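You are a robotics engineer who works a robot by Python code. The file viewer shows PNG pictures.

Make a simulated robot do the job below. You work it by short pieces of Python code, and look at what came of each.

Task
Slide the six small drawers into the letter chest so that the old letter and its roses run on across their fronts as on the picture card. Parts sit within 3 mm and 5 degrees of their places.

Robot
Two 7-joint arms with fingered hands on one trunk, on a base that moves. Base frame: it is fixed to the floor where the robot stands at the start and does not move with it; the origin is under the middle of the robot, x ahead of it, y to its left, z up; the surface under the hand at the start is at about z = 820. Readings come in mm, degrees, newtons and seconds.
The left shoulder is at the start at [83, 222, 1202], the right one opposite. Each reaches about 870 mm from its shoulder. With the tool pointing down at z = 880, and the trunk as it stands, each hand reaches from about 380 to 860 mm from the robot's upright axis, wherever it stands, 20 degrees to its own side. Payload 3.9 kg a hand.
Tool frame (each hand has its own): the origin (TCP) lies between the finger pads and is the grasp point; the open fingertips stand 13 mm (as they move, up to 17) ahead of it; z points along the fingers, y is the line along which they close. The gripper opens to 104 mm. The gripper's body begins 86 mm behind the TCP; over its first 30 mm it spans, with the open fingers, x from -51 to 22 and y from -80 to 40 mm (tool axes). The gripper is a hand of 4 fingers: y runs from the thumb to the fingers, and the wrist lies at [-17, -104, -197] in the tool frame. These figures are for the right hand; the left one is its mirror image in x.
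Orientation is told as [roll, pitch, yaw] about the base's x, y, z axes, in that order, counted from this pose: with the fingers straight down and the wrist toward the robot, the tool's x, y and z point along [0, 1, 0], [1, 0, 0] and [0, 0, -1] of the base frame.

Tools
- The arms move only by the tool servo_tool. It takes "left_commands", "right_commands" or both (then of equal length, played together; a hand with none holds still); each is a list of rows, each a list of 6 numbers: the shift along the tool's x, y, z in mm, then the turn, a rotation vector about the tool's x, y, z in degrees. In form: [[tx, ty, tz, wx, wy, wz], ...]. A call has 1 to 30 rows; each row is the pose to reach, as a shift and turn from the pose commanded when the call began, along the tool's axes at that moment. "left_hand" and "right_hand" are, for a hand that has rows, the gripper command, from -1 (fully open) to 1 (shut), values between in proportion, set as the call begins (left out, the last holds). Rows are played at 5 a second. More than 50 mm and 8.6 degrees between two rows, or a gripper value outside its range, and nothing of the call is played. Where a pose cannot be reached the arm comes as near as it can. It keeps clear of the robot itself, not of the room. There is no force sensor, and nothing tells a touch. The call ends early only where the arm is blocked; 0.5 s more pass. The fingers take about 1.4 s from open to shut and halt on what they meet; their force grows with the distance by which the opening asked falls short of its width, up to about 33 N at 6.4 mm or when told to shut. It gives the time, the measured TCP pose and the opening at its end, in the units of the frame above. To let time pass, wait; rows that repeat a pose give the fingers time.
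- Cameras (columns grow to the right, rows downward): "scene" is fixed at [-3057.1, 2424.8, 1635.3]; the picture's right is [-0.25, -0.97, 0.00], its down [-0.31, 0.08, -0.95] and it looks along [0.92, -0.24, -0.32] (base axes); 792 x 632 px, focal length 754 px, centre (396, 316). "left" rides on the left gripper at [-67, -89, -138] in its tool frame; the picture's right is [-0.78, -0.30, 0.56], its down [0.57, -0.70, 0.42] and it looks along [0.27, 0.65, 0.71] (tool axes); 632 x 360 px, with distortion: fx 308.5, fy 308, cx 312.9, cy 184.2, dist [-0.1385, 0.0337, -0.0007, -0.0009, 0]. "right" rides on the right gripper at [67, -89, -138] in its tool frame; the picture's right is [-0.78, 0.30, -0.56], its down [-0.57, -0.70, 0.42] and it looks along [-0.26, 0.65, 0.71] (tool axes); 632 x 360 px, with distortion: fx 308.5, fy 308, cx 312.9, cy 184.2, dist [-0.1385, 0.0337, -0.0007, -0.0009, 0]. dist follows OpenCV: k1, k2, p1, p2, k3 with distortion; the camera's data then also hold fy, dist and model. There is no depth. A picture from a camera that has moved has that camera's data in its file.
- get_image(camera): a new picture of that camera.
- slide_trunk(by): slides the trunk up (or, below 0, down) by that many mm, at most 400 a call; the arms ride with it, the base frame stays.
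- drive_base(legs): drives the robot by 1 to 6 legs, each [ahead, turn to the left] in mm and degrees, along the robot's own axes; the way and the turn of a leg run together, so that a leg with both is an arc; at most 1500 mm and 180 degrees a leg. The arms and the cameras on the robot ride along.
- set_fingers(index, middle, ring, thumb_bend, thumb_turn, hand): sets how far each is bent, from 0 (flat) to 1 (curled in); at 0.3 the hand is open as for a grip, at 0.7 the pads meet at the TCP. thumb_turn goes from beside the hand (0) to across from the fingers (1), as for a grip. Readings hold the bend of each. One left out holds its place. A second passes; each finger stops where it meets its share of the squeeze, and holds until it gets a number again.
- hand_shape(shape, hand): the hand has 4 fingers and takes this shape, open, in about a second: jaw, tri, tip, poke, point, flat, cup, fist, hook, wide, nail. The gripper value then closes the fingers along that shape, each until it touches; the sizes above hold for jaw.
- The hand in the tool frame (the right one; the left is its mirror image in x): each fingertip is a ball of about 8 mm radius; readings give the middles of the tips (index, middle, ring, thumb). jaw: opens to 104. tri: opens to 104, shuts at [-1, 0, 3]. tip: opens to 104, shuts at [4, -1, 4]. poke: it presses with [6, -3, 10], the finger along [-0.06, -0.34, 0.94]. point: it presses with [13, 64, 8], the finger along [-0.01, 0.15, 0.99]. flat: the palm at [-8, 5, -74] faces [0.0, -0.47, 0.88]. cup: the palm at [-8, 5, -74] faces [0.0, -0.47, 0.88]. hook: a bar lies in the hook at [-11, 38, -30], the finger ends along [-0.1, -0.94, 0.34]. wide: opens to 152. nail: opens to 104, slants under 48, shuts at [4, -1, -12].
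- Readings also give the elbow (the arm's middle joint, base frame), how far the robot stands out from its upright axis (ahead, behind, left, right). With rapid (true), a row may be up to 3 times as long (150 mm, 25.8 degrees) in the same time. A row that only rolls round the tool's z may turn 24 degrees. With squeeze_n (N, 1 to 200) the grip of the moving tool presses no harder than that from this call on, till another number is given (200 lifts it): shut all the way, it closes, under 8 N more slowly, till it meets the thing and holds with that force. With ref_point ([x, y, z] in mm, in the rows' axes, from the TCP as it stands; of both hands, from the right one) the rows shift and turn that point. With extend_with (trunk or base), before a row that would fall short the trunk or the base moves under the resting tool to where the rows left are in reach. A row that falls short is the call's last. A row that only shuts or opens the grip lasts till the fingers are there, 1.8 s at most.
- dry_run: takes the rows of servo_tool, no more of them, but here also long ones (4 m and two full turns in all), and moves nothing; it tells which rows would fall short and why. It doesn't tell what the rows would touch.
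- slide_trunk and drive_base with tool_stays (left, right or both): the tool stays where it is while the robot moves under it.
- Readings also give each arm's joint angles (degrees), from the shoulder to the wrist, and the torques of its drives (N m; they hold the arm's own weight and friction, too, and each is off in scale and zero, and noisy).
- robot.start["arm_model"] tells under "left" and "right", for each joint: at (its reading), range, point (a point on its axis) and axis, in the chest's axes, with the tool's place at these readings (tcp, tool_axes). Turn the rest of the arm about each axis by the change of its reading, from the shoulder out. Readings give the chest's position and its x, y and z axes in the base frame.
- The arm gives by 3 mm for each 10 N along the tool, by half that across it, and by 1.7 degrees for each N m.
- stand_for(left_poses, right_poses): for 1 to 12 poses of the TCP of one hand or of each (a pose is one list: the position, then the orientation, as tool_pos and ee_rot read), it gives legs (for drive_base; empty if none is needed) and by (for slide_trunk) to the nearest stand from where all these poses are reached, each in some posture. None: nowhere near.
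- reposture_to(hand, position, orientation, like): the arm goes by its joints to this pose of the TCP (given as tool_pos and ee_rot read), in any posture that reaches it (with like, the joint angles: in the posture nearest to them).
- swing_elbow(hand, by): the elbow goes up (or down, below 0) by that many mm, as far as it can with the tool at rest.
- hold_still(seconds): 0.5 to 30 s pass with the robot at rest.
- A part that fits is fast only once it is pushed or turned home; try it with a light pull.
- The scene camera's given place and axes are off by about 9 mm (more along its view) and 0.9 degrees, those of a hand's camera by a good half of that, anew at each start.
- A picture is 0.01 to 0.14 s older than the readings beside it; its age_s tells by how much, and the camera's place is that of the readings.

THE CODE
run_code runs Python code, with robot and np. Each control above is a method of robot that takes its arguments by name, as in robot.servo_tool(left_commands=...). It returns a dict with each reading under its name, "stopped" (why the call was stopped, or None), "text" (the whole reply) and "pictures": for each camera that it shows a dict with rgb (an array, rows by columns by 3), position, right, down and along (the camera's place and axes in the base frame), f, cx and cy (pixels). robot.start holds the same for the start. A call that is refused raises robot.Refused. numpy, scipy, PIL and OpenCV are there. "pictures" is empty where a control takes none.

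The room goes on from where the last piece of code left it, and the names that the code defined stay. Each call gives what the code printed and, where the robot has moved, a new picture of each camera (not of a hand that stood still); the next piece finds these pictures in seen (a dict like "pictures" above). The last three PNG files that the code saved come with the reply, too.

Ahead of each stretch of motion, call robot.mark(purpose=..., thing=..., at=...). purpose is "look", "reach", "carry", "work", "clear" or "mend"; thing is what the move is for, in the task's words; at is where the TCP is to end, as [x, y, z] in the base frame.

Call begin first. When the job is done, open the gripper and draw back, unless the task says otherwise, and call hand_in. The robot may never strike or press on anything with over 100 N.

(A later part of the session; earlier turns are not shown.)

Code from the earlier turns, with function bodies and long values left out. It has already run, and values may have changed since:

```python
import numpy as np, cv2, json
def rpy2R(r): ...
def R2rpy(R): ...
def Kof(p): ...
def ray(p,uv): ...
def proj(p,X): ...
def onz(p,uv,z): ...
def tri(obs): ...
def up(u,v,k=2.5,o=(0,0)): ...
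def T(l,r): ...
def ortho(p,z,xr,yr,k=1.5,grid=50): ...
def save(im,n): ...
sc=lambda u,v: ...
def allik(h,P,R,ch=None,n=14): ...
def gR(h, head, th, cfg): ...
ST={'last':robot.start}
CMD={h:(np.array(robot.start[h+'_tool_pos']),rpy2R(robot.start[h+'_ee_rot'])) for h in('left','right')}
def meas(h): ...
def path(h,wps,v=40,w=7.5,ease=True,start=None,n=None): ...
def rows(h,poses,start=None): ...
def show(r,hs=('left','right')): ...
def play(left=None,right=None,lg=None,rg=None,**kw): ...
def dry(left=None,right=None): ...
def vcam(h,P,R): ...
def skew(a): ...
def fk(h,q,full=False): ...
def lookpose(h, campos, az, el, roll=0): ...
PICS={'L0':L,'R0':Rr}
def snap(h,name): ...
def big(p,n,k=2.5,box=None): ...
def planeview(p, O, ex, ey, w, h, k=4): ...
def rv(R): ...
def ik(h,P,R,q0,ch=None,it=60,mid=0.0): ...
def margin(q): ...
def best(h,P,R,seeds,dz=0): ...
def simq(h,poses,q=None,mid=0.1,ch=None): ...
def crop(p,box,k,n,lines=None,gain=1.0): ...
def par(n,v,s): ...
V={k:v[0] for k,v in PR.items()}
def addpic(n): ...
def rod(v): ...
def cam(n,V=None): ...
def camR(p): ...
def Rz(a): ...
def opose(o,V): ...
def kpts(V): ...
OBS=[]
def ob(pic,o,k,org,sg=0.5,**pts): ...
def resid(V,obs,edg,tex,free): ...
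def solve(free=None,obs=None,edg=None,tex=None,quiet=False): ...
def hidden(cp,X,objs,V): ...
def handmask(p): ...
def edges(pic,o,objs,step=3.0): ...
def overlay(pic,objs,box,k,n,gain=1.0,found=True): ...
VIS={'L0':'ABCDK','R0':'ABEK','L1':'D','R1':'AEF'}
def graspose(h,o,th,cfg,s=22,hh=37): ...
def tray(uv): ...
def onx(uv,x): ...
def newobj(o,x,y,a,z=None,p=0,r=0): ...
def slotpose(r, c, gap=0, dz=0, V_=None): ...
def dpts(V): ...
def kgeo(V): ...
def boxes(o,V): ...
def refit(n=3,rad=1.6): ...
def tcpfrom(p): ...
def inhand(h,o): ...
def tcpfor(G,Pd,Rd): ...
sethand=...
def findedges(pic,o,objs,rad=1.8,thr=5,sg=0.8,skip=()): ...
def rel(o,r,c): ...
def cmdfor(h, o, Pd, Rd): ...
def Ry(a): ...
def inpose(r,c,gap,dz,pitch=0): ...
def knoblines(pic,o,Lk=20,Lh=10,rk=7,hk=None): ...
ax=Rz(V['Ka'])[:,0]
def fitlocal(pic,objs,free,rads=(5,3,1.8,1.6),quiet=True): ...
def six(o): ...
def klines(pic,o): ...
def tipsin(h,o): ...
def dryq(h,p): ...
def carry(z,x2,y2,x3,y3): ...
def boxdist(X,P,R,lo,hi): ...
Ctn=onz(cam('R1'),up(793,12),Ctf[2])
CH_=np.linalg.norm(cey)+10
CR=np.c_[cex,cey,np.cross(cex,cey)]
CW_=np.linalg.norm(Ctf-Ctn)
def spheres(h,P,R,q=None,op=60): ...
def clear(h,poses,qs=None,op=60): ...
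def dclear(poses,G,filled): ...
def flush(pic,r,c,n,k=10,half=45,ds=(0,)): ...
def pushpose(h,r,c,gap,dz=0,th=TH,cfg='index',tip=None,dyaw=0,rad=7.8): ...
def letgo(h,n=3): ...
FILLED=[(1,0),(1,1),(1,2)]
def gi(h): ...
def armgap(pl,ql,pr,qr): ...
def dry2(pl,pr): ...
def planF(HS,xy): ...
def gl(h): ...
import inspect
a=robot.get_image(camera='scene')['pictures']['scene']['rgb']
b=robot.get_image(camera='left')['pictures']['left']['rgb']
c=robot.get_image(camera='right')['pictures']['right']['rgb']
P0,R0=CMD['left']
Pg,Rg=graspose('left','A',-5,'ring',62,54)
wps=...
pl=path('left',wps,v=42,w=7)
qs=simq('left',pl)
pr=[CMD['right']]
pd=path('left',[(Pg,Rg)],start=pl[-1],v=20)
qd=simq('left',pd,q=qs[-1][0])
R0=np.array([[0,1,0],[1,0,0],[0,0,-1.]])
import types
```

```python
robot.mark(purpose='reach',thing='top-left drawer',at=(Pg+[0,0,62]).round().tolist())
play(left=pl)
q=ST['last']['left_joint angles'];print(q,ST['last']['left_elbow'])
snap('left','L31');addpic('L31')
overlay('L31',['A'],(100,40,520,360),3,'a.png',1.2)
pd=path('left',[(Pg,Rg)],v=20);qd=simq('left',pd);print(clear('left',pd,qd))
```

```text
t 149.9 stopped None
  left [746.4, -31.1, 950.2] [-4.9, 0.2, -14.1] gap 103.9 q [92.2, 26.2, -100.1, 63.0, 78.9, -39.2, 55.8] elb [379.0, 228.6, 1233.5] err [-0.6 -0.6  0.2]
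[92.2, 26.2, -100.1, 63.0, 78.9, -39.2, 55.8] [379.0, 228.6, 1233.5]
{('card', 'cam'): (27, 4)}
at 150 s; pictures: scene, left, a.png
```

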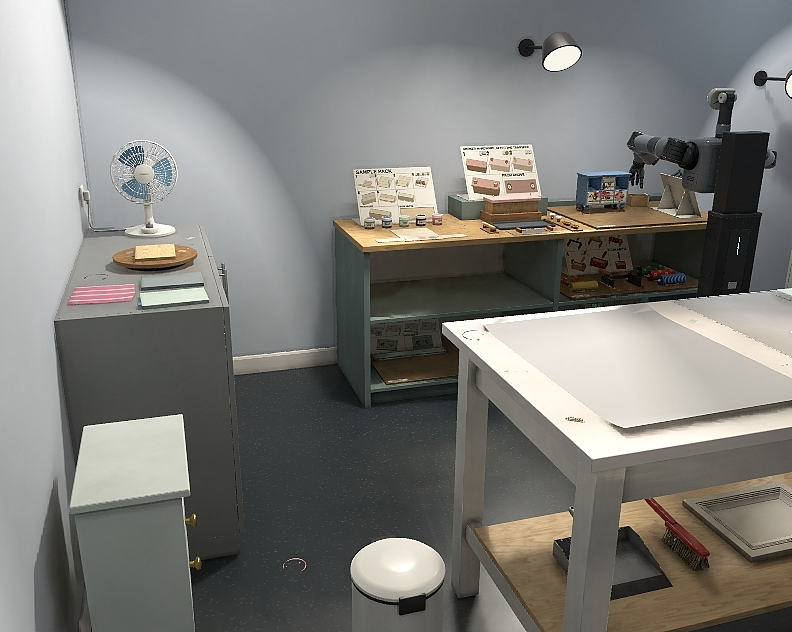

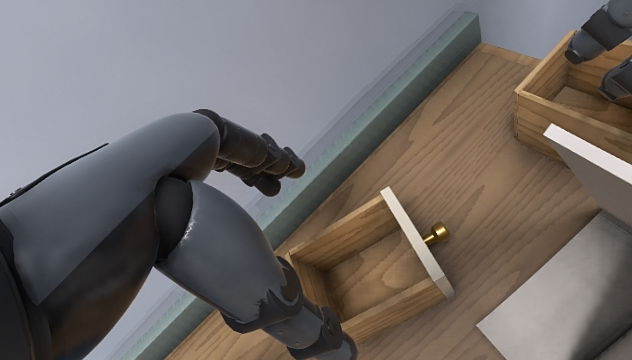

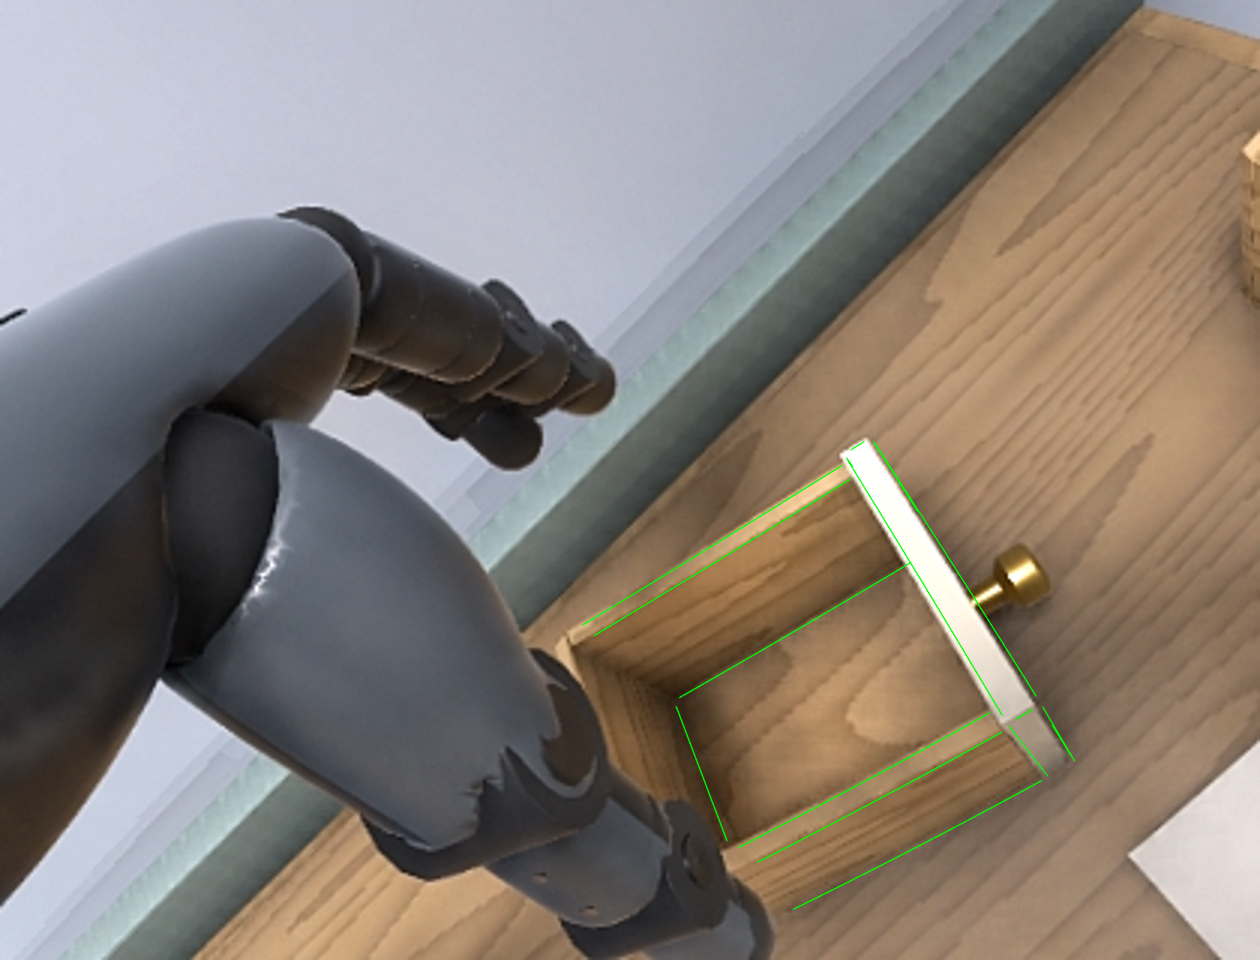

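```python
old={k:V[k] for k in('Ax','Ay','Aa')}
fitlocal('L31',['A'],['Ax','Ay','Aa'],quiet=False);print(old)
cc=cam('L31')
cs=np.array([[0,0,0],[CW_,0,0],[CW_,CH_,0],[0,CH_,0]],float)@CR.T+Ctn
def seg(a_,b_,n=20): return np.linspace(a_,b_,n)
ls=[(proj(cc,seg(cs[1],cs[2])),(255,0,0)),(proj(cc,seg(cs[1],cs[1]+(cs[0]-cs[1])*.25)),(255,0,0))]
Pe,Re=opose('E',V);dp=dpts(V)
for u,v in(('BTL','BTR'),('CTL','STL'),('BTL','BBL'),('CTR','STR')):ls.append((proj(cc,seg(Pe+Re@dp[u],Pe+Re@dp[v])),(0,255,0)))
crop(PICS['L31'],(432,0,632,260),4,'a.png',ls,1.2);print(cs.round())
```

```text
{'Ax': (733.02, 0.6), 'Ay': (-89.75, 0.59), 'Aa': (75.96, 0.16), 'L31pt0': (-0.06, 0.47), 'L31pt1': (-0.06, 0.48), 'L31pt2': (-0.1, 0.44), 'L31pr0': (0.0, 0.07), 'L31pr1': (-0.0, 0.07), 'L31pr2': (-0.0, 0.08)}
{'Ax': 732.1224879958695, 'Ay': -90.66204395284768, 'Aa': 76.11104029998381}
[[ 364.  -91. 1029.]
 [ 669. -114. 1029.]
 [ 662. -210.  832.]
 [ 356. -186.  832.]]
at 150 s; pictures: a.png
```

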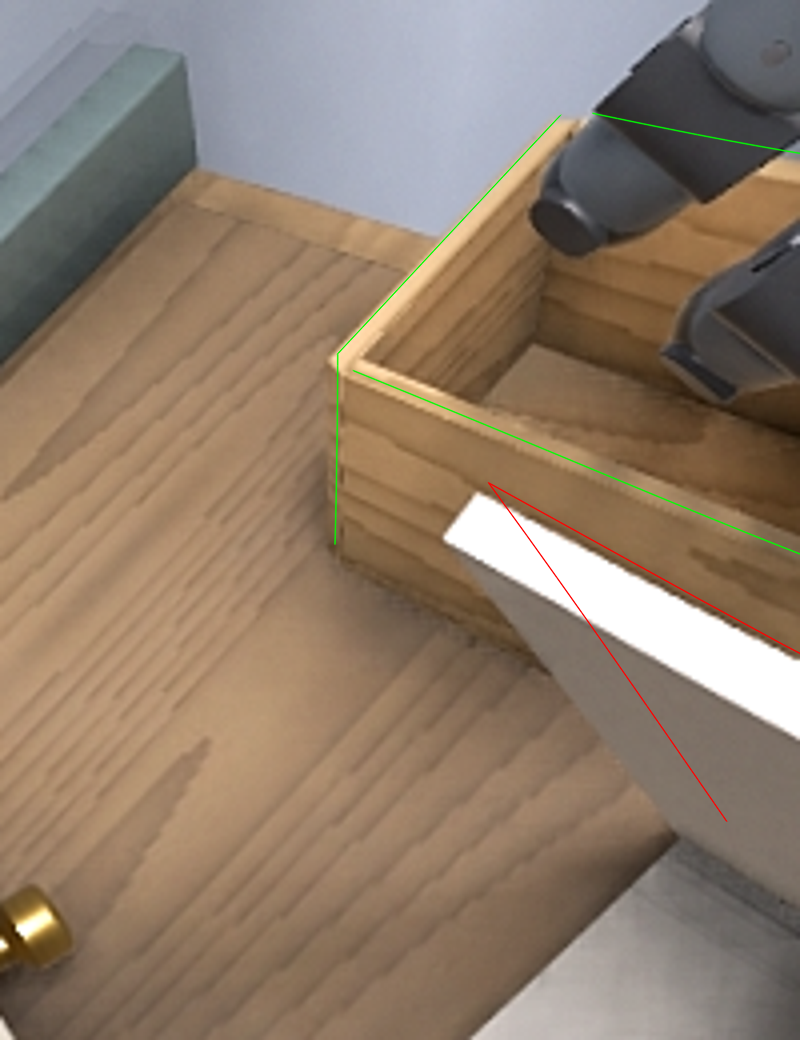

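```python
Pg,Rg=graspose('left','A',-5,'ring',62,54)
pd=path('left',[(Pg,Rg)],v=20);print(len(pd),dryq('left',pd))
robot.mark(purpose='reach',thing='top-left drawer',at=Pg.round().tolist())
play(left=pd)
play(left=[CMD['left']],lg=1)
tipsin('left','A');print(ST['last']['left_bend'])
snap('left','L32');addpic('L32')
overlay('L32',['A'],(150,40,500,330),3,'a.png',1.2);
```

```text
5 every row is in reach
t 153.2 stopped None
  left [748.1, -27.6, 887.6] [-4.9, 0.1, -14.1] gap 103.9 q [86.9, 22.0, -103.1, 57.7, 75.2, -34.0, 57.7] elb [381.0, 221.0, 1196.8] err [ 0.   2.  -0.4]
t 154.9 stopped None
  left [747.8, -27.8, 887.8] [-4.8, 0.1, -14.1] gap 72.6 q [87.0, 22.0, -103.1, 57.8, 75.1, -34.0, 57.9] elb [381.0, 221.0, 1196.8] err [-0.3  1.8 -0.2]
tips in drawer [[52.1, -40.7, 49.9], [73.7, -41.3, 49.1], [98.8, 7.7, 105.5], [64.1, 46.4, 50.7]]
[0.44, 0.44, 0.96, 0.4, 0.99]
at 155 s; pictures: scene, left, a.png
```

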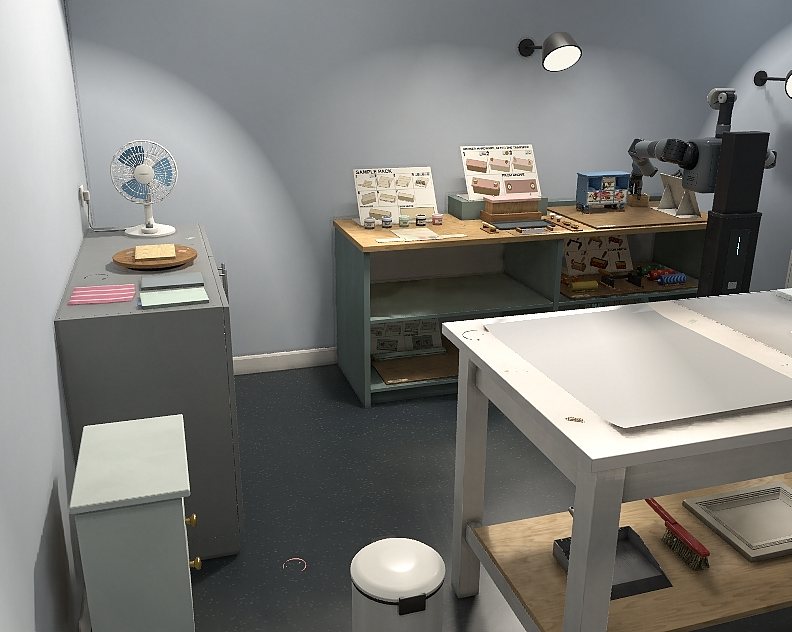

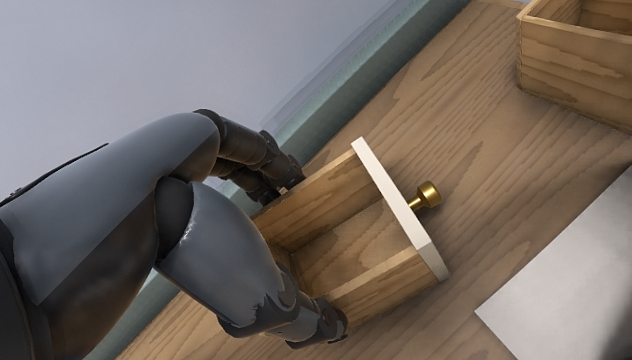

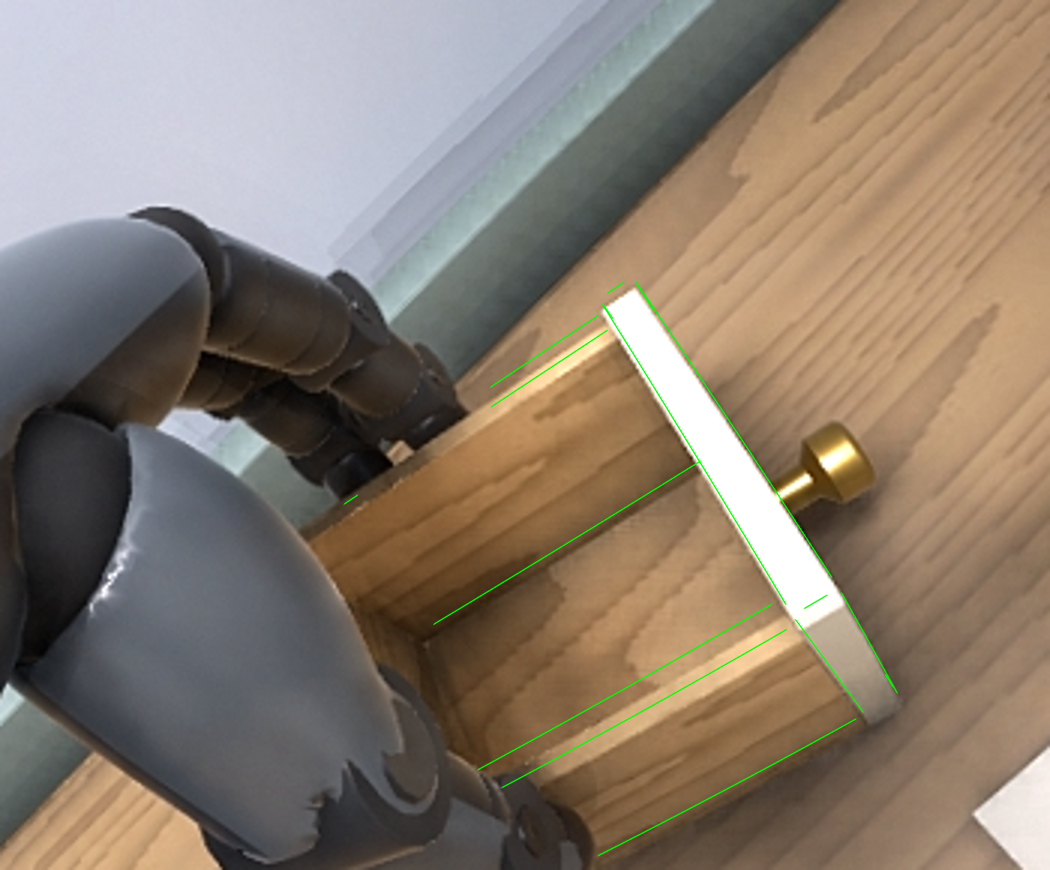

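```python
Pa,Ra=opose('A',V);Pa=Pa+Ra[:,1]*2.7;newobj('A2',Pa[0],Pa[1],V['Aa'],Pa[2],0,0)
fitlocal('L32',['A2'],six('A2'),rads=(3,2,1.6,1.6),quiet=False);tipsin('left','A2')
overlay('L32',['A2'],(150,40,500,330),3,'a.png',1.2)
GA=inhand('left','A2')
zt=V['zt']
def dp_(x,y,a,dz): return tcpfor(GA,np.array([x,y,zt+dz]),Rz(a))
Pc,Rc=CMD['left']
wps=[(Pc+[-3,6,22],Rc),dp_(650,-45,69,42),dp_(545,-5,54,32),dp_(505,10,46,12),dp_(503,10,46,0.3)]
pl=path('left',wps,v=34,w=7);qs=simq('left',pl)
for (p,r),(q,e,er) in zip(pl,qs):print(p.round(),np.round(R2rpy(r)),q.round(),round(e,1))
print(clear('left',pl,qs,op=45),dclear(pl,GA,FILLED),dryq('left',pl))
newobj('S',503,10,46)
Pn,Rn=graspose('left','S',24,'ring',31,54)
p2=path('left',[(Pn,Rn)],start=pl[-1],w=7);q2=simq('left',p2,q=qs[-1][0]);print(q2[-1][0].round(),clear('left',p2,q2))
```

```text
{'A2x': (731.41, 0.64), 'A2y': (-88.75, 0.62), 'A2z': (832.67, 0.63), 'A2a': (76.35, 0.17), 'A2p': (-0.02, 0.24), 'A2r': (-0.18, 0.17), 'L32pt0': (-0.0, 0.5), 'L32pt1': (0.0, 0.5), 'L32pt2': (-0.0, 0.5), 'L32pr0': (0.0, 0.08), 'L32pr1': (0.0, 0.08), 'L32pr2': (0.0, 0.08)}
tips in drawer [[51.2, -43.0, 51.1], [72.8, -43.8, 50.2], [98.3, 4.9, 106.9], [63.8, 44.0, 52.2]]
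[747. -26. 903.] [ -5.  -0. -14.] [  87.   24. -101.   60.   74.  -36.   57.] 0.0
[729. -12. 921.] [ -5.   0. -16.] [  88.   31. -100.   71.   71.  -37.   60.] 0.0
[702.   1. 928.] [ -5.   0. -18.] [ 88.  39. -99.  81.  67. -37.  62.] 0.0
[674.  13. 931.] [ -5.   0. -21.] [ 87.  45. -98.  90.  64. -37.  62.] 0.0
[645.  25. 930.] [ -5.   0. -25.] [ 86.  50. -98.  98.  61. -37.  61.] 0.0
[616.  35. 927.] [ -5.   0. -29.] [ 84.  55. -97. 105.  59. -36.  58.] 0.0
[588.  44. 922.] [ -5.   0. -35.] [ 83.  60. -97. 110.  60. -34.  53.] 0.0
[563.  51. 914.] [ -5.   0. -42.] [ 82.  63. -98. 114.  62. -31.  45.] 0.0
[549.  54. 899.] [ -5.   0. -45.] [ 79.  64. -98. 116.  60. -29.  42.] 0.0
[548.  54. 889.] [ -5.   0. -44.] [ 77.  63. -97. 115.  59. -30.  43.] 0.0
{('chest', 'flange'): (14, 5), ('chest', 'heel'): (3, 5), ('chest', 'palm'): (3, 6)} {'chest': (30, 5), (1, 2): (54, 7)} every row is in reach
[ 70.  53. -95. 122.  20. -62.  57.] {}
at 157 s; pictures: scene, left, a.png
```

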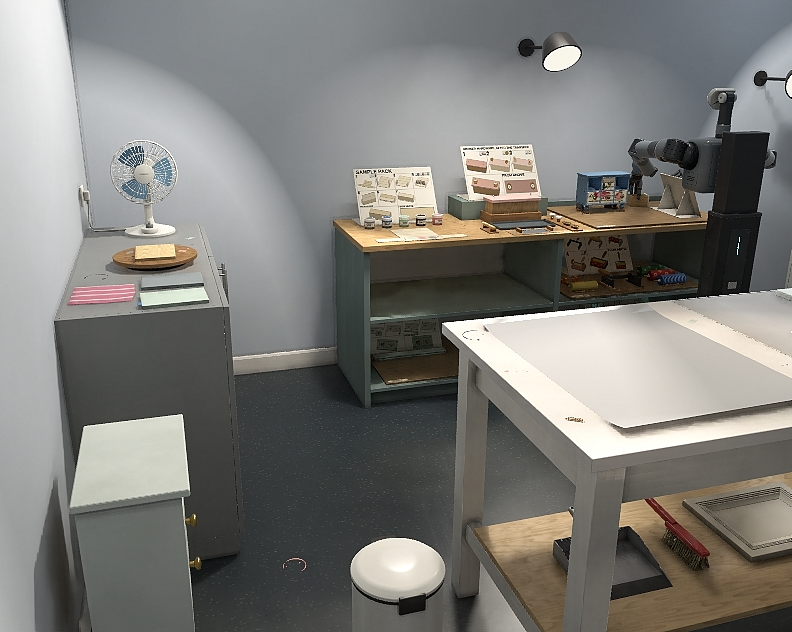

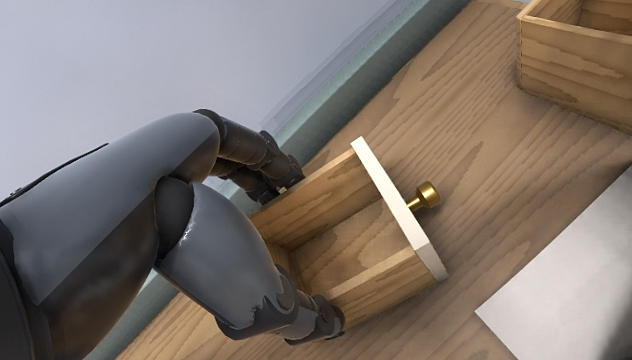

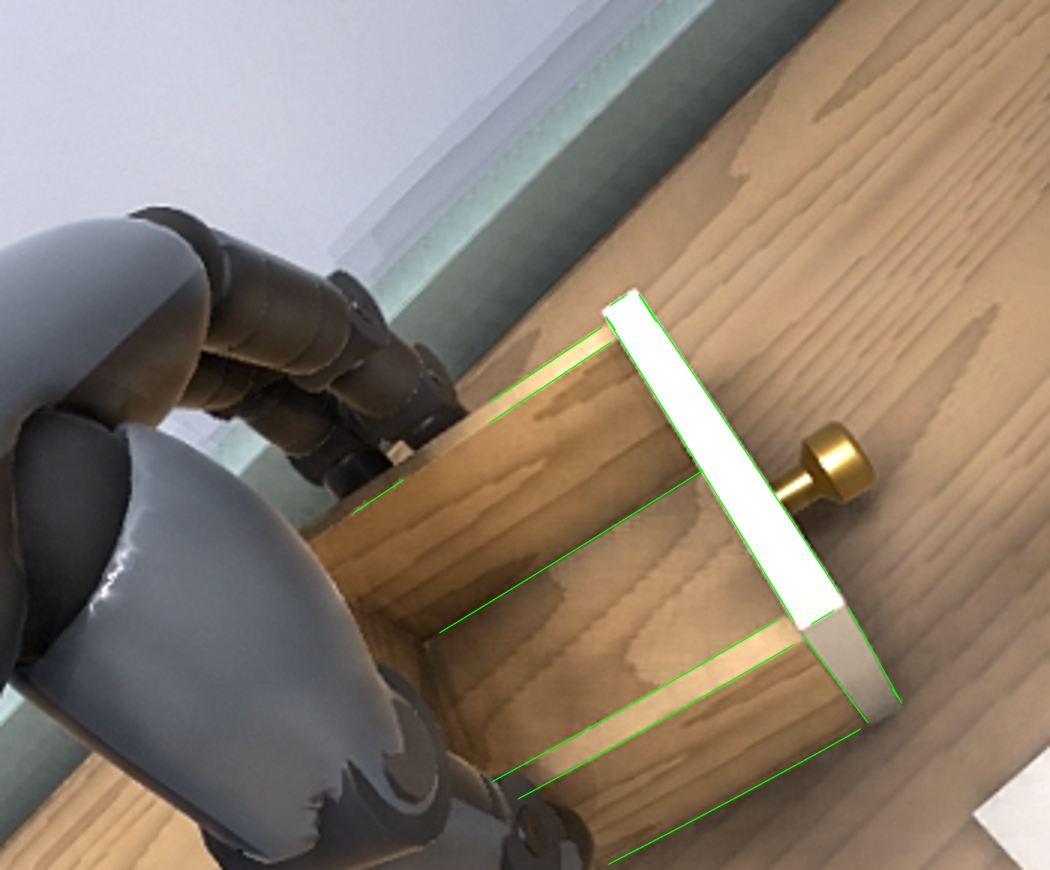

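```python
V['A2z']=zt;GA=inhand('left','A2')
def strut(poses,G):
    pts=np.array([[u,v,h] for u in (0,50,100) for v in np.linspace(-38,38,5) for h in(0,32,65)]+[[-18,0,25]],float)
    T_=np.array([np.array([515,-62,836])*(1-t)+np.array([515,-120,990])*t for t in np.linspace(0,1,20)])
    return min(np.linalg.norm(((pts@G[1].T+G[0])@r.T+p)[:,None]-T_[None],axis=2).min() for p,r in poses)
for wps in([(Pc+[-3,6,24],Rc),dp_(650,-62,76,52),dp_(560,-42,72,48),dp_(490,-4,57,25),dp_(478,8,52,7),dp_(478,8,52,0.2)],
           [(Pc+[-3,6,28],Rc),dp_(660,-66,76,62),dp_(565,-46,73,58),dp_(490,-4,58,28),dp_(478,8,52,7),dp_(478,8,52,0.2)]):
    pl=path('left',wps,v=34,w=7);qs=simq('left',pl)
    print(len(pl),clear('left',pl,qs,op=45),dclear(pl,GA,FILLED),strut(pl,GA))
for (p,r),(q,e,er) in zip(pl,qs):print(p.round(),np.round(R2rpy(r)),q.round(),round(e,1))
newobj('S',478,8,52)
Pn,Rn=graspose('left','S',24,'ring',31,54)
p2=path('left',[(Pn,Rn)],start=pl[-1],w=7);q2=simq('left',p2,q=qs[-1][0]);print(q2[-1][0].round(),clear('left',p2,q2));print(dryq('left',pl+p2))
```

```text
11 {} {} 40.49325578658074
12 {} {} 40.38375976664733
[747. -27. 903.] [ -5.  -0. -14.] [  87.   24. -101.   60.   75.  -36.   57.] 0.0
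[734. -19. 929.] [ -5.   0. -14.] [ 89.  30. -99.  69.  72. -38.  60.] 0.0
[707. -12. 944.] [ -5.   0. -14.] [ 90.  36. -99.  80.  67. -41.  66.] 0.0
[678.  -5. 950.] [ -5.   0. -14.] [ 90.  42. -98.  90.  62. -43.  71.] 0.0
[647.   1. 949.] [ -5.   0. -14.] [ 89.  47. -97.  98.  57. -45.  76.] 0.0
[616.   6. 948.] [ -5.   0. -15.] [ 87.  51. -97. 106.  52. -47.  80.] 0.0
[586.  14. 946.] [ -5.   0. -17.] [ 85.  55. -96. 113.  49. -48.  81.] 0.0
[558.  26. 939.] [ -5.   0. -22.] [ 83.  60. -96. 119.  46. -46.  78.] 0.0
[535.  41. 926.] [ -5.   0. -28.] [ 80.  64. -97. 123.  44. -42.  73.] 0.0
[523.  51. 913.] [ -5.   0. -34.] [ 78.  67. -98. 124.  45. -37.  65.] 0.0
[518.  57. 897.] [ -5.   0. -38.] [ 77.  67. -99. 123.  45. -33.  59.] 0.0
[518.  57. 888.] [ -5.   0. -38.] [ 75.  66. -98. 122.  44. -33.  59.] 0.0
[ 71.  52. -97. 126.  19. -70.  65.] {}
every row is in reach
at 159 s; pictures: scene
```

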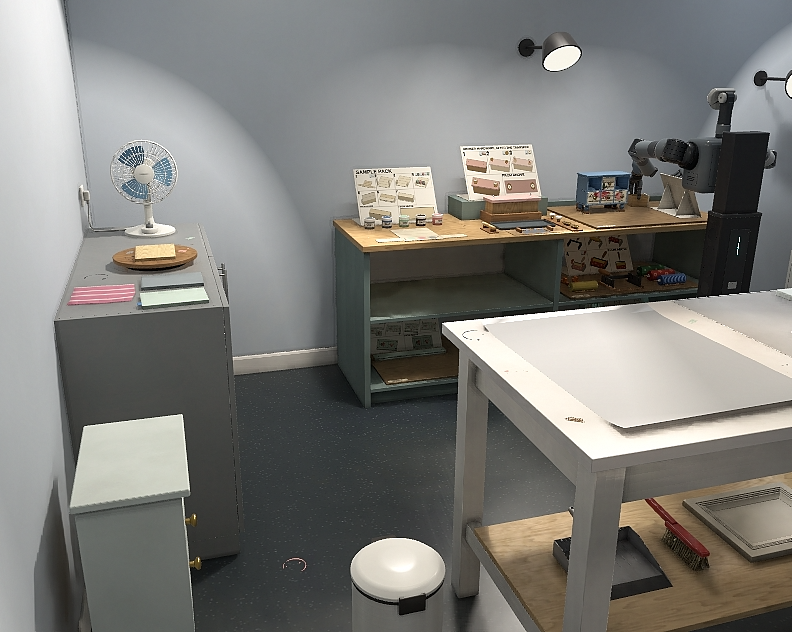

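```python
robot.mark(purpose='carry',thing='top-left drawer',at=pl[-1][0].round().tolist())
play(left=pl)
snap('left','L33');addpic('L33');sethand('A3','left',GA)
fitlocal('L33',['A3'],six('A3'),rads=(3,2,1.6,1.6),quiet=False);tipsin('left','A3')
overlay('L33',['A3'],(150,40,500,330),3,'a.png',1.2);
```

```text
t 161.7 stopped None
  left [516.3, 57.2, 887.7] [-4.8, 0.5, -38.7] gap 68.2 q [86.7, 65.0, -112.2, 121.4, 38.6, -26.6, 70.0] elb [299.5, 411.5, 1254.6] err [-1.9  0.5 -0.3]
{'A3x': (478.87, 0.64), 'A3y': (7.84, 0.61), 'A3z': (830.78, 0.7), 'A3a': (51.04, 0.15), 'A3p': (0.45, 0.18), 'A3r': (-3.35, 0.18), 'L33pt0': (-0.0, 0.5), 'L33pt1': (0.0, 0.5), 'L33pt2': (-0.0, 0.5), 'L33pr0': (-0.0, 0.08), 'L33pr1': (0.0, 0.08), 'L33pr2': (0.0, 0.08)}
tips in drawer [[50.2, -42.1, 51.1], [71.6, -41.7, 49.6], [96.1, -1.2, 119.4], [62.6, 42.0, 57.9]]
at 162 s; pictures: scene, left, a.png
```

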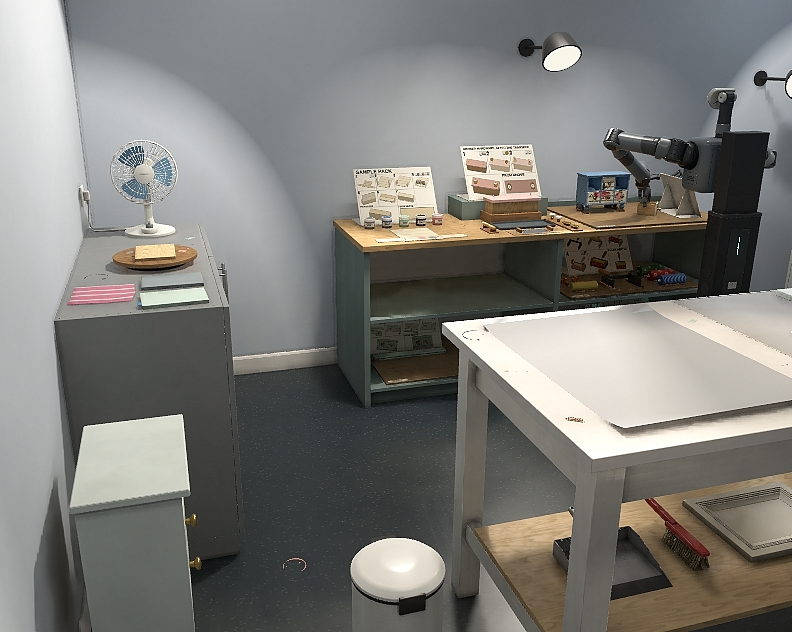

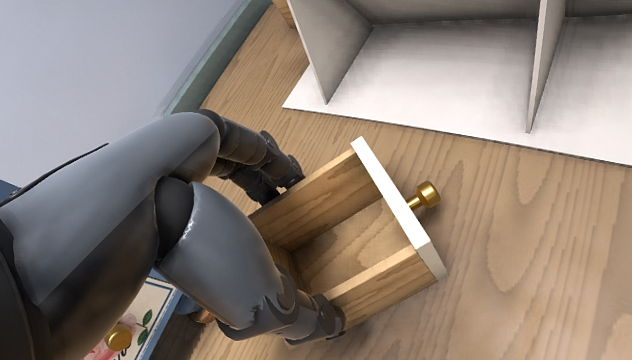

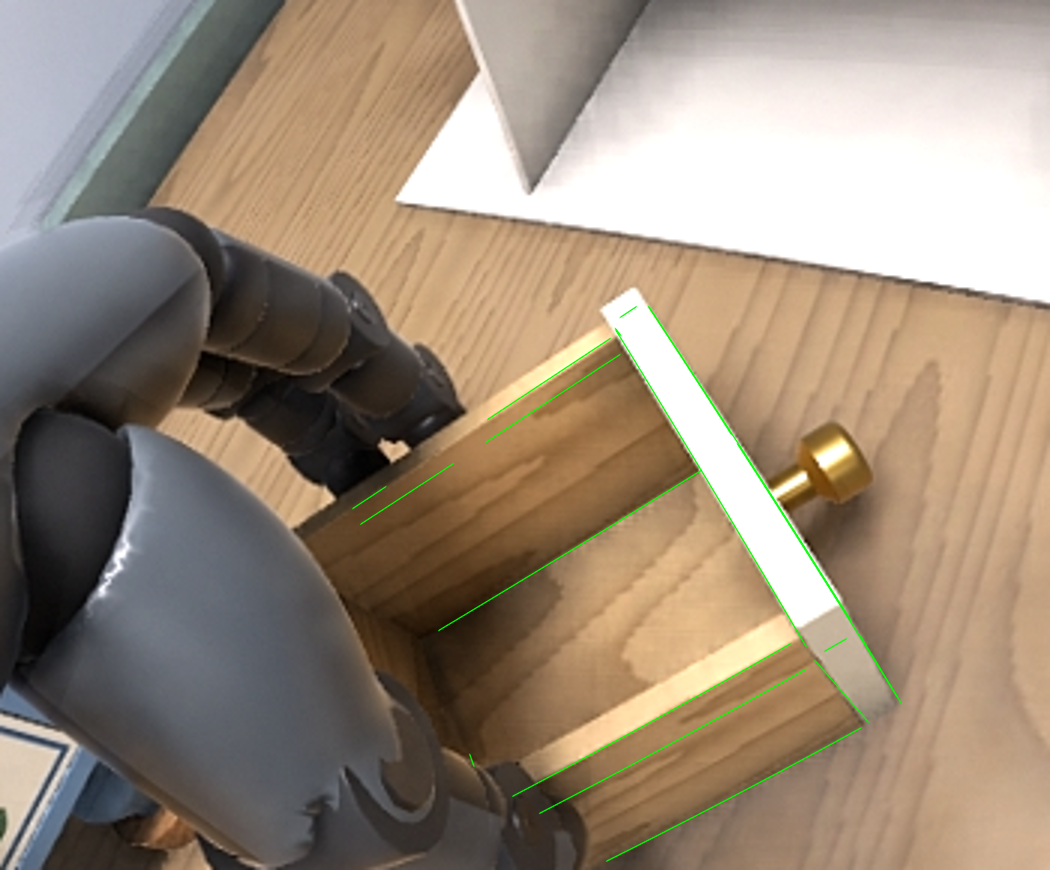

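```python
sethand('A3','left',GA);print([round(V[k],2) for k in six('A3')]);tipsin('left','A3')
newobj('A4',V['A3x'],V['A3y'],V['A3a'])
Pn,Rn=graspose('left','A4',24,'ring',31,54)
lg_=letgo('left',3)
p2=path('left',[(Pn,Rn)],start=lg_[-1],w=7);print(len(p2))
robot.mark(purpose='reach',thing='top-left drawer',at=Pn.round().tolist())
play(left=lg_+p2,lg=-1)
snap('left','L34');addpic('L34');tipsin('left','A4')
overlay('L34',['A4'],(150,40,500,360),3,'a.png',1.2);
```

```text
[475.73, 8.84, 833.93, 51.75, -0.02, 0.22]
tips in drawer [[51.3, -42.6, 50.1], [72.7, -42.6, 48.4], [98.3, 1.9, 115.3], [64.8, 41.6, 51.6]]
6
t 165.4 stopped None
  left [493.8, 34.1, 887.4] [23.8, -0.1, -38.2] gap 103.3 q [88.5, 50.8, -113.7, 127.4, 21.2, -63.6, 78.5] elb [346.3, 354.3, 1242.1] err [-1.1  0.9 -0.6]
tips in drawer [[22.1, -57.8, 46.1], [42.9, -58.0, 55.0], [36.6, 8.4, 115.3], [31.2, 60.8, 52.5]]
at 165 s; pictures: scene, left, a.png
```

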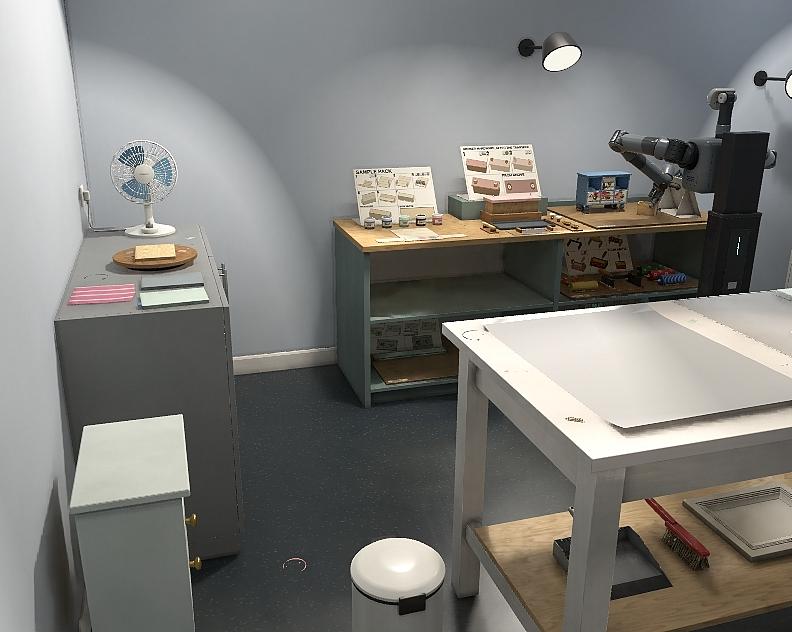

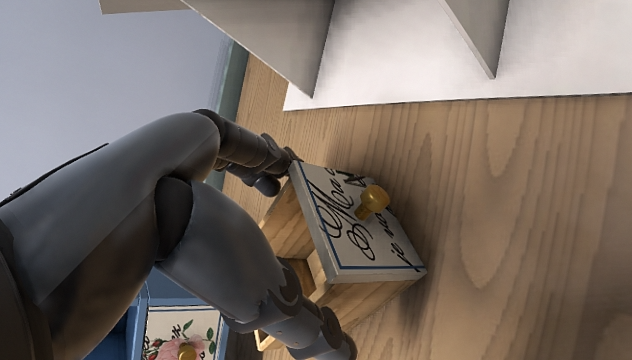

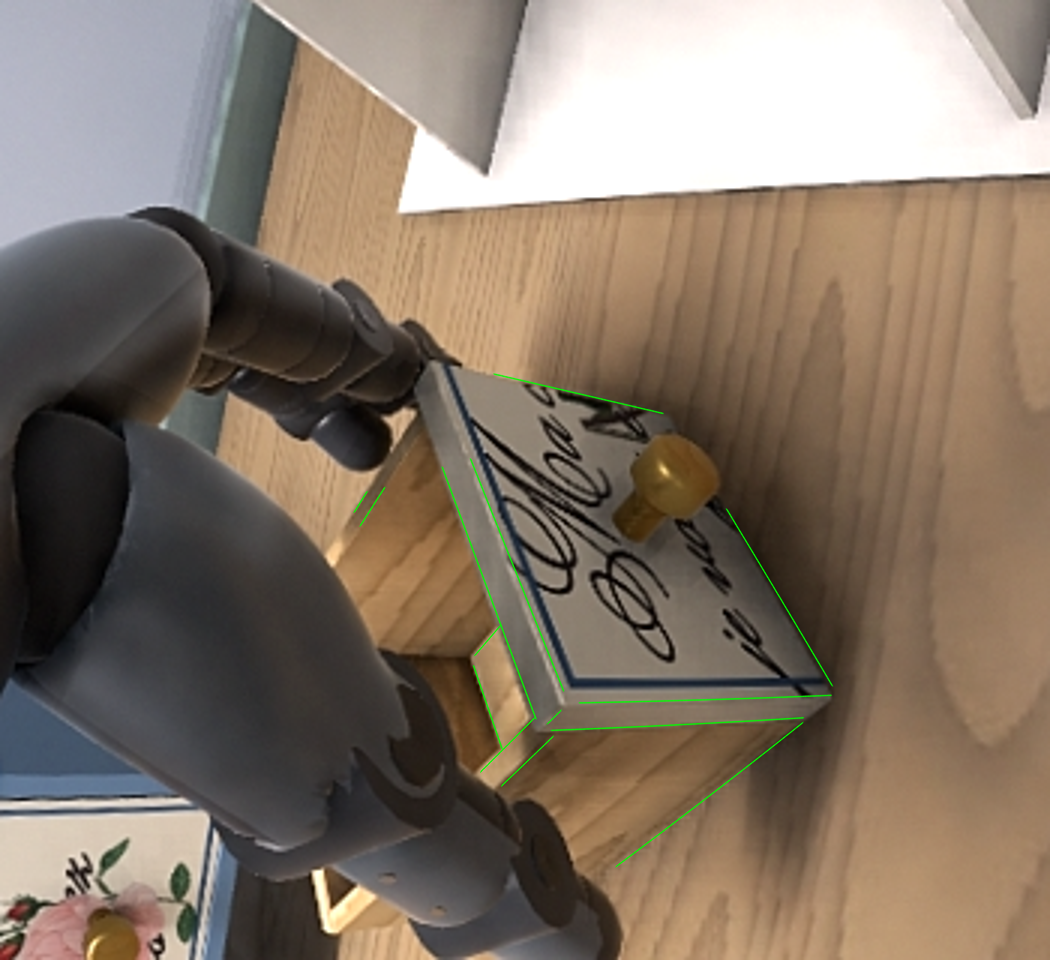

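```python
play(left=[CMD['left']],lg=1)
tipsin('left','A4');print(ST['last']['left_bend'])
snap('left','L35');addpic('L35')
crop(PICS['L35'],(230,130,450,360),5,'a.png',None,1.4)
print([o for o in OBS if o[0] in('L27','L28','L29')]);print(list(MASK.keys()) if 'MASK' in globals() else None)
```

```text
t 169.3 stopped None
  left [493.8, 34.1, 887.0] [23.7, 0.1, -38.3] gap 71.4 q [88.4, 50.8, -113.7, 127.4, 21.3, -63.4, 78.5] elb [346.3, 354.3, 1242.1] err [-1.1  0.9 -1. ]
tips in drawer [[22.6, -41.5, 44.7], [42.6, -41.3, 54.1], [34.7, 8.9, 118.4], [33.3, 45.0, 50.4]]
[0.43, 0.43, 0.98, 0.44, 1.0]
[('L27', 'F6', 'FTR', array([294.1, 159.9]), 0.6), ('L27', 'F6', 'PTR', array([287.6, 169.6]), 0.6), ('L27', 'F6', 'FBR', array([371.6, 177.6]), 0.6), ('L27', 'F6', 'FBL', array([430.6, 272.4]), 0.6), ('L27', 'F6', 'FTL', array([338.9, 276.1]), 0.6), ('L27', 'F6', 'PTL', array([330.1, 285.4]), 0.6), ('L27', 'F6', 'PBL', array([421.4, 279.6]), 0.6), ('L27', 'F6', 'BTL', array([260.4, 355.1]), 0.6)]
None
at 169 s; pictures: scene, left, a.png
```

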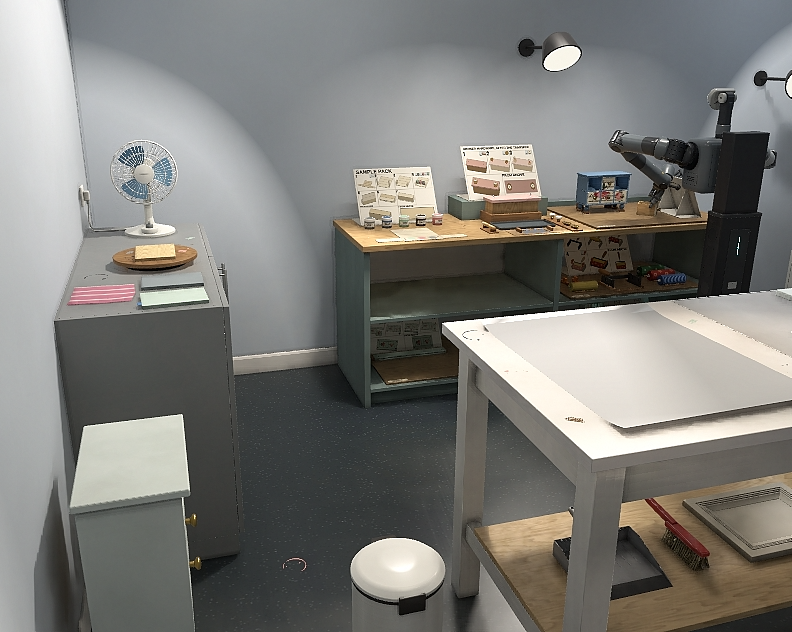

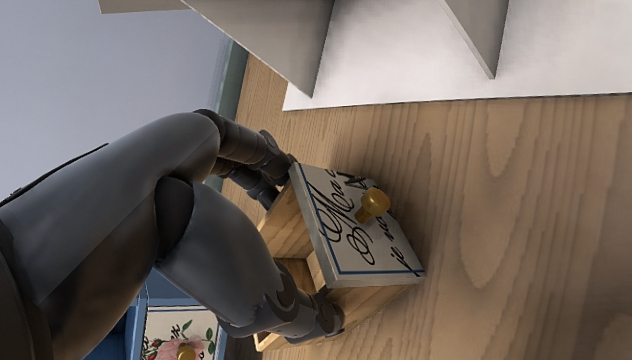

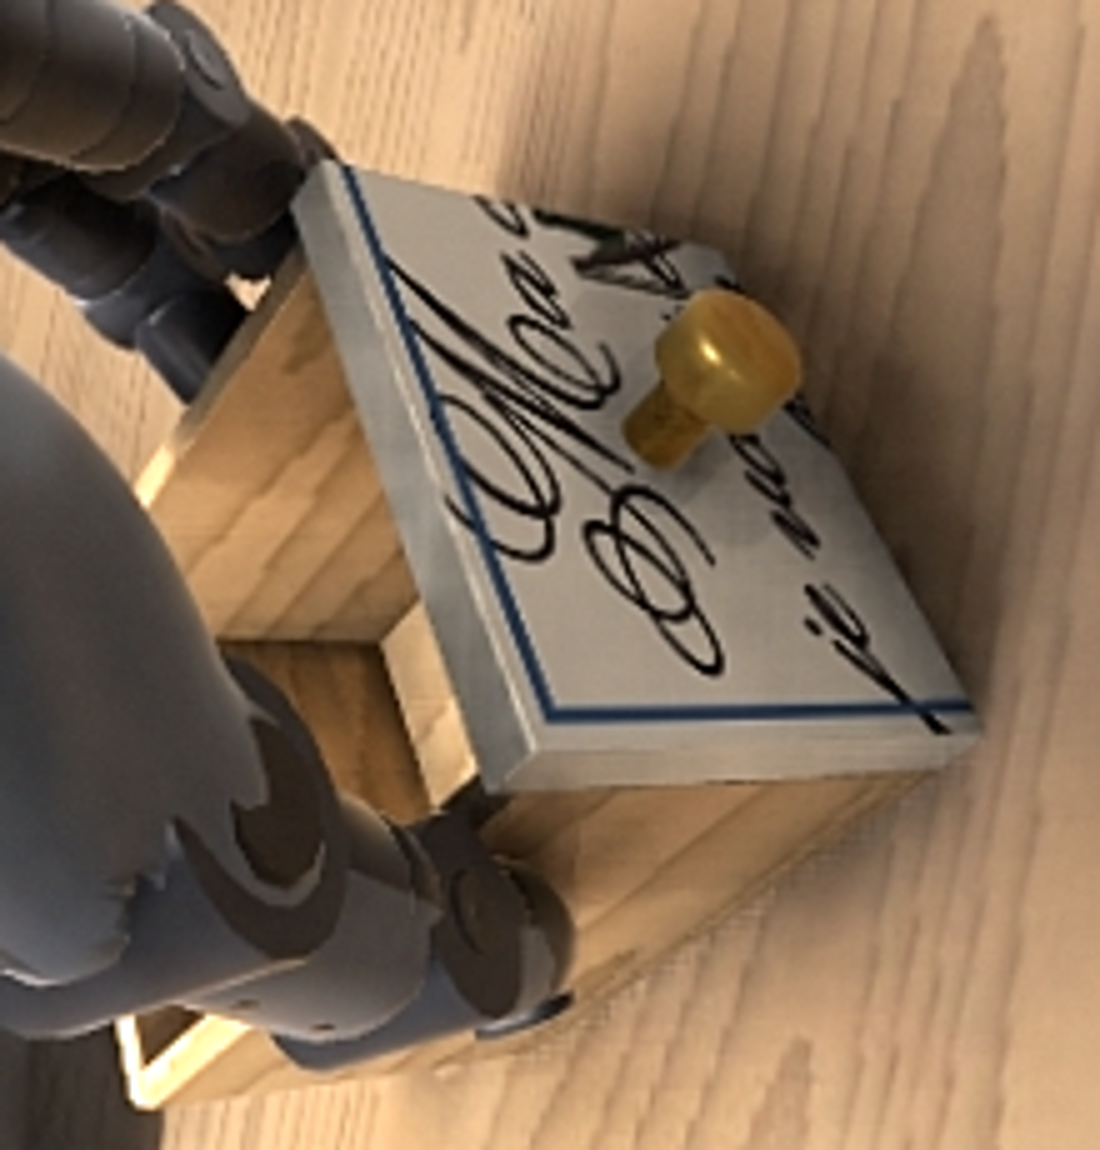

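```python
Pa,Ra=opose('A4',V);Pa=Pa+Ra[:,1]*1.8;newobj('A5',Pa[0],Pa[1],V['A4a'],Pa[2],0,0)
ob('L35','A5',5,(230,130),0.6,FTR=(331,158),PTR=(290,206),FBR=(718,247),FBL=(984,735),FTL=(535,750),PTL=(491,795),PBL=(938,768),BTL=(140,1110))
print(PICS['L27'].keys())
```

```text
dict_keys(['position', 'right', 'down', 'along', 'f', 'cx', 'cy', 'fy', 'dist', 'model', 'age_s', 'rgb', 'tcp', 'R', 'hand', 'mask', 'M0', 'lin'])
at 169 s; pictures: none, as the robot has not moved
```

```python
PICS['L35']['mask']=PICS['L27']['mask']
fitlocal('L35',['A5'],six('A5'),rads=(1.2,1.5,1.5),quiet=False);tipsin('left','A5')
overlay('L35',['A5'],(230,130,450,360),5,'a.png',1.4)
GA=inhand('left','A5');print(GA[0])
Pc,Rc=CMD['left']
Pt,Rt=tcpfor(GA,*slotpose(0,0,122,3.4))
def dp_(x,y,a,dz): return tcpfor(GA,np.array([x,y,zt+dz]),Rz(a))
wps=[(Pc+[0,4,22],Rc),dp_(472,90,40,80),dp_(470,215,20,118),dp_(473,300,6,128),(Pt,Rt)]
pl=path('left',wps,v=38,w=7);qs=simq('left',pl)
for (p,r),(q,e,er) in zip(pl,qs):print(p.round(),np.round(R2rpy(r)),q.round(),round(e,1))
ins=[tcpfor(GA,*inpose(0,0,g,3)) for g in(100,78,57.5)];qi=simq('left',ins,q=qs[-1][0]);print([q[0].round() for q in qi])
print(clear('left',pl,qs,op=45),dclear(pl,GA,FILLED),dryq('left',pl+ins))
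```

```text
{'A5x': (475.42, 0.59), 'A5y': (10.84, 0.58), 'A5z': (833.81, 0.56), 'A5a': (49.98, 0.13), 'A5p': (0.04, 0.13), 'A5r': (0.14, 0.13), 'L35pt0': (0.0, 0.5), 'L35pt1': (0.0, 0.5), 'L35pt2': (0.0, 0.5), 'L35pr0': (0.0, 0.08), 'L35pr1': (0.0, 0.08), 'L35pr2': (0.0, 0.08)}
tips in drawer [[22.5, -42.2, 45.1], [42.5, -41.3, 54.4], [33.0, 8.8, 118.6], [30.5, 44.6, 50.6]]
[-48.5   0.1  36.8]
[495.  36. 906.] [ 24.   0. -38.] [  88.   53. -111.  129.   23.  -65.   75.] 0.0
[495.  56. 935.] [ 24.  -0. -40.] [  89.   61. -109.  134.   25.  -62.   70.] 0.0
[494.  86. 955.] [ 24.  -0. -44.] [  89.   71. -108.  138.   26.  -56.   61.] 0.0
[494. 118. 971.] [ 24.  -0. -50.] [  89.   81. -108.  141.   28.  -47.   51.] 0.0
[495. 151. 985.] [ 24.  -0. -55.] [  90.   90. -108.  143.   34.  -38.   37.] 0.0
[496. 185. 996.] [ 24.  -0. -61.] [  92.   99. -109.  143.   47.  -30.   18.] 0.0
[ 497.  220. 1004.] [ 24.  -0. -67.] [  95.  105. -108.  142.   70.  -27.   -9.] 0.0
[ 499.  256. 1010.] [ 24.  -0. -74.] [  96.  109. -105.  137.   99.  -29.  -40.] 0.0
[ 501.  291. 1015.] [ 24.  -0. -80.] [  96.  111. -103.  130.  121.  -36.  -67.] 0.0
[ 503.  316. 1015.] [ 24.  -0. -84.] [  95.  110. -101.  124.  131.  -41.  -81.] 0.0
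[ 504.  327. 1015.] [ 24.  -0. -86.] [  94.  110. -100.  121.  135.  -44.  -86.] 0.0
[array([ 92., 106., -98., 116., 136., -44., -87.]), array([ 90., 102., -96., 111., 137., -45., -87.]), array([ 88.,  98., -93., 106., 137., -46., -88.])]
{} {'chest': (22, 10), (1, 2): (10, 4), 'top': (17, 8), (1, 1): (29, 6), (0, 1): (4, 7), (1, 0): (36, 10)} every row is in reach
at 171 s; pictures: scene, left, a.png
```

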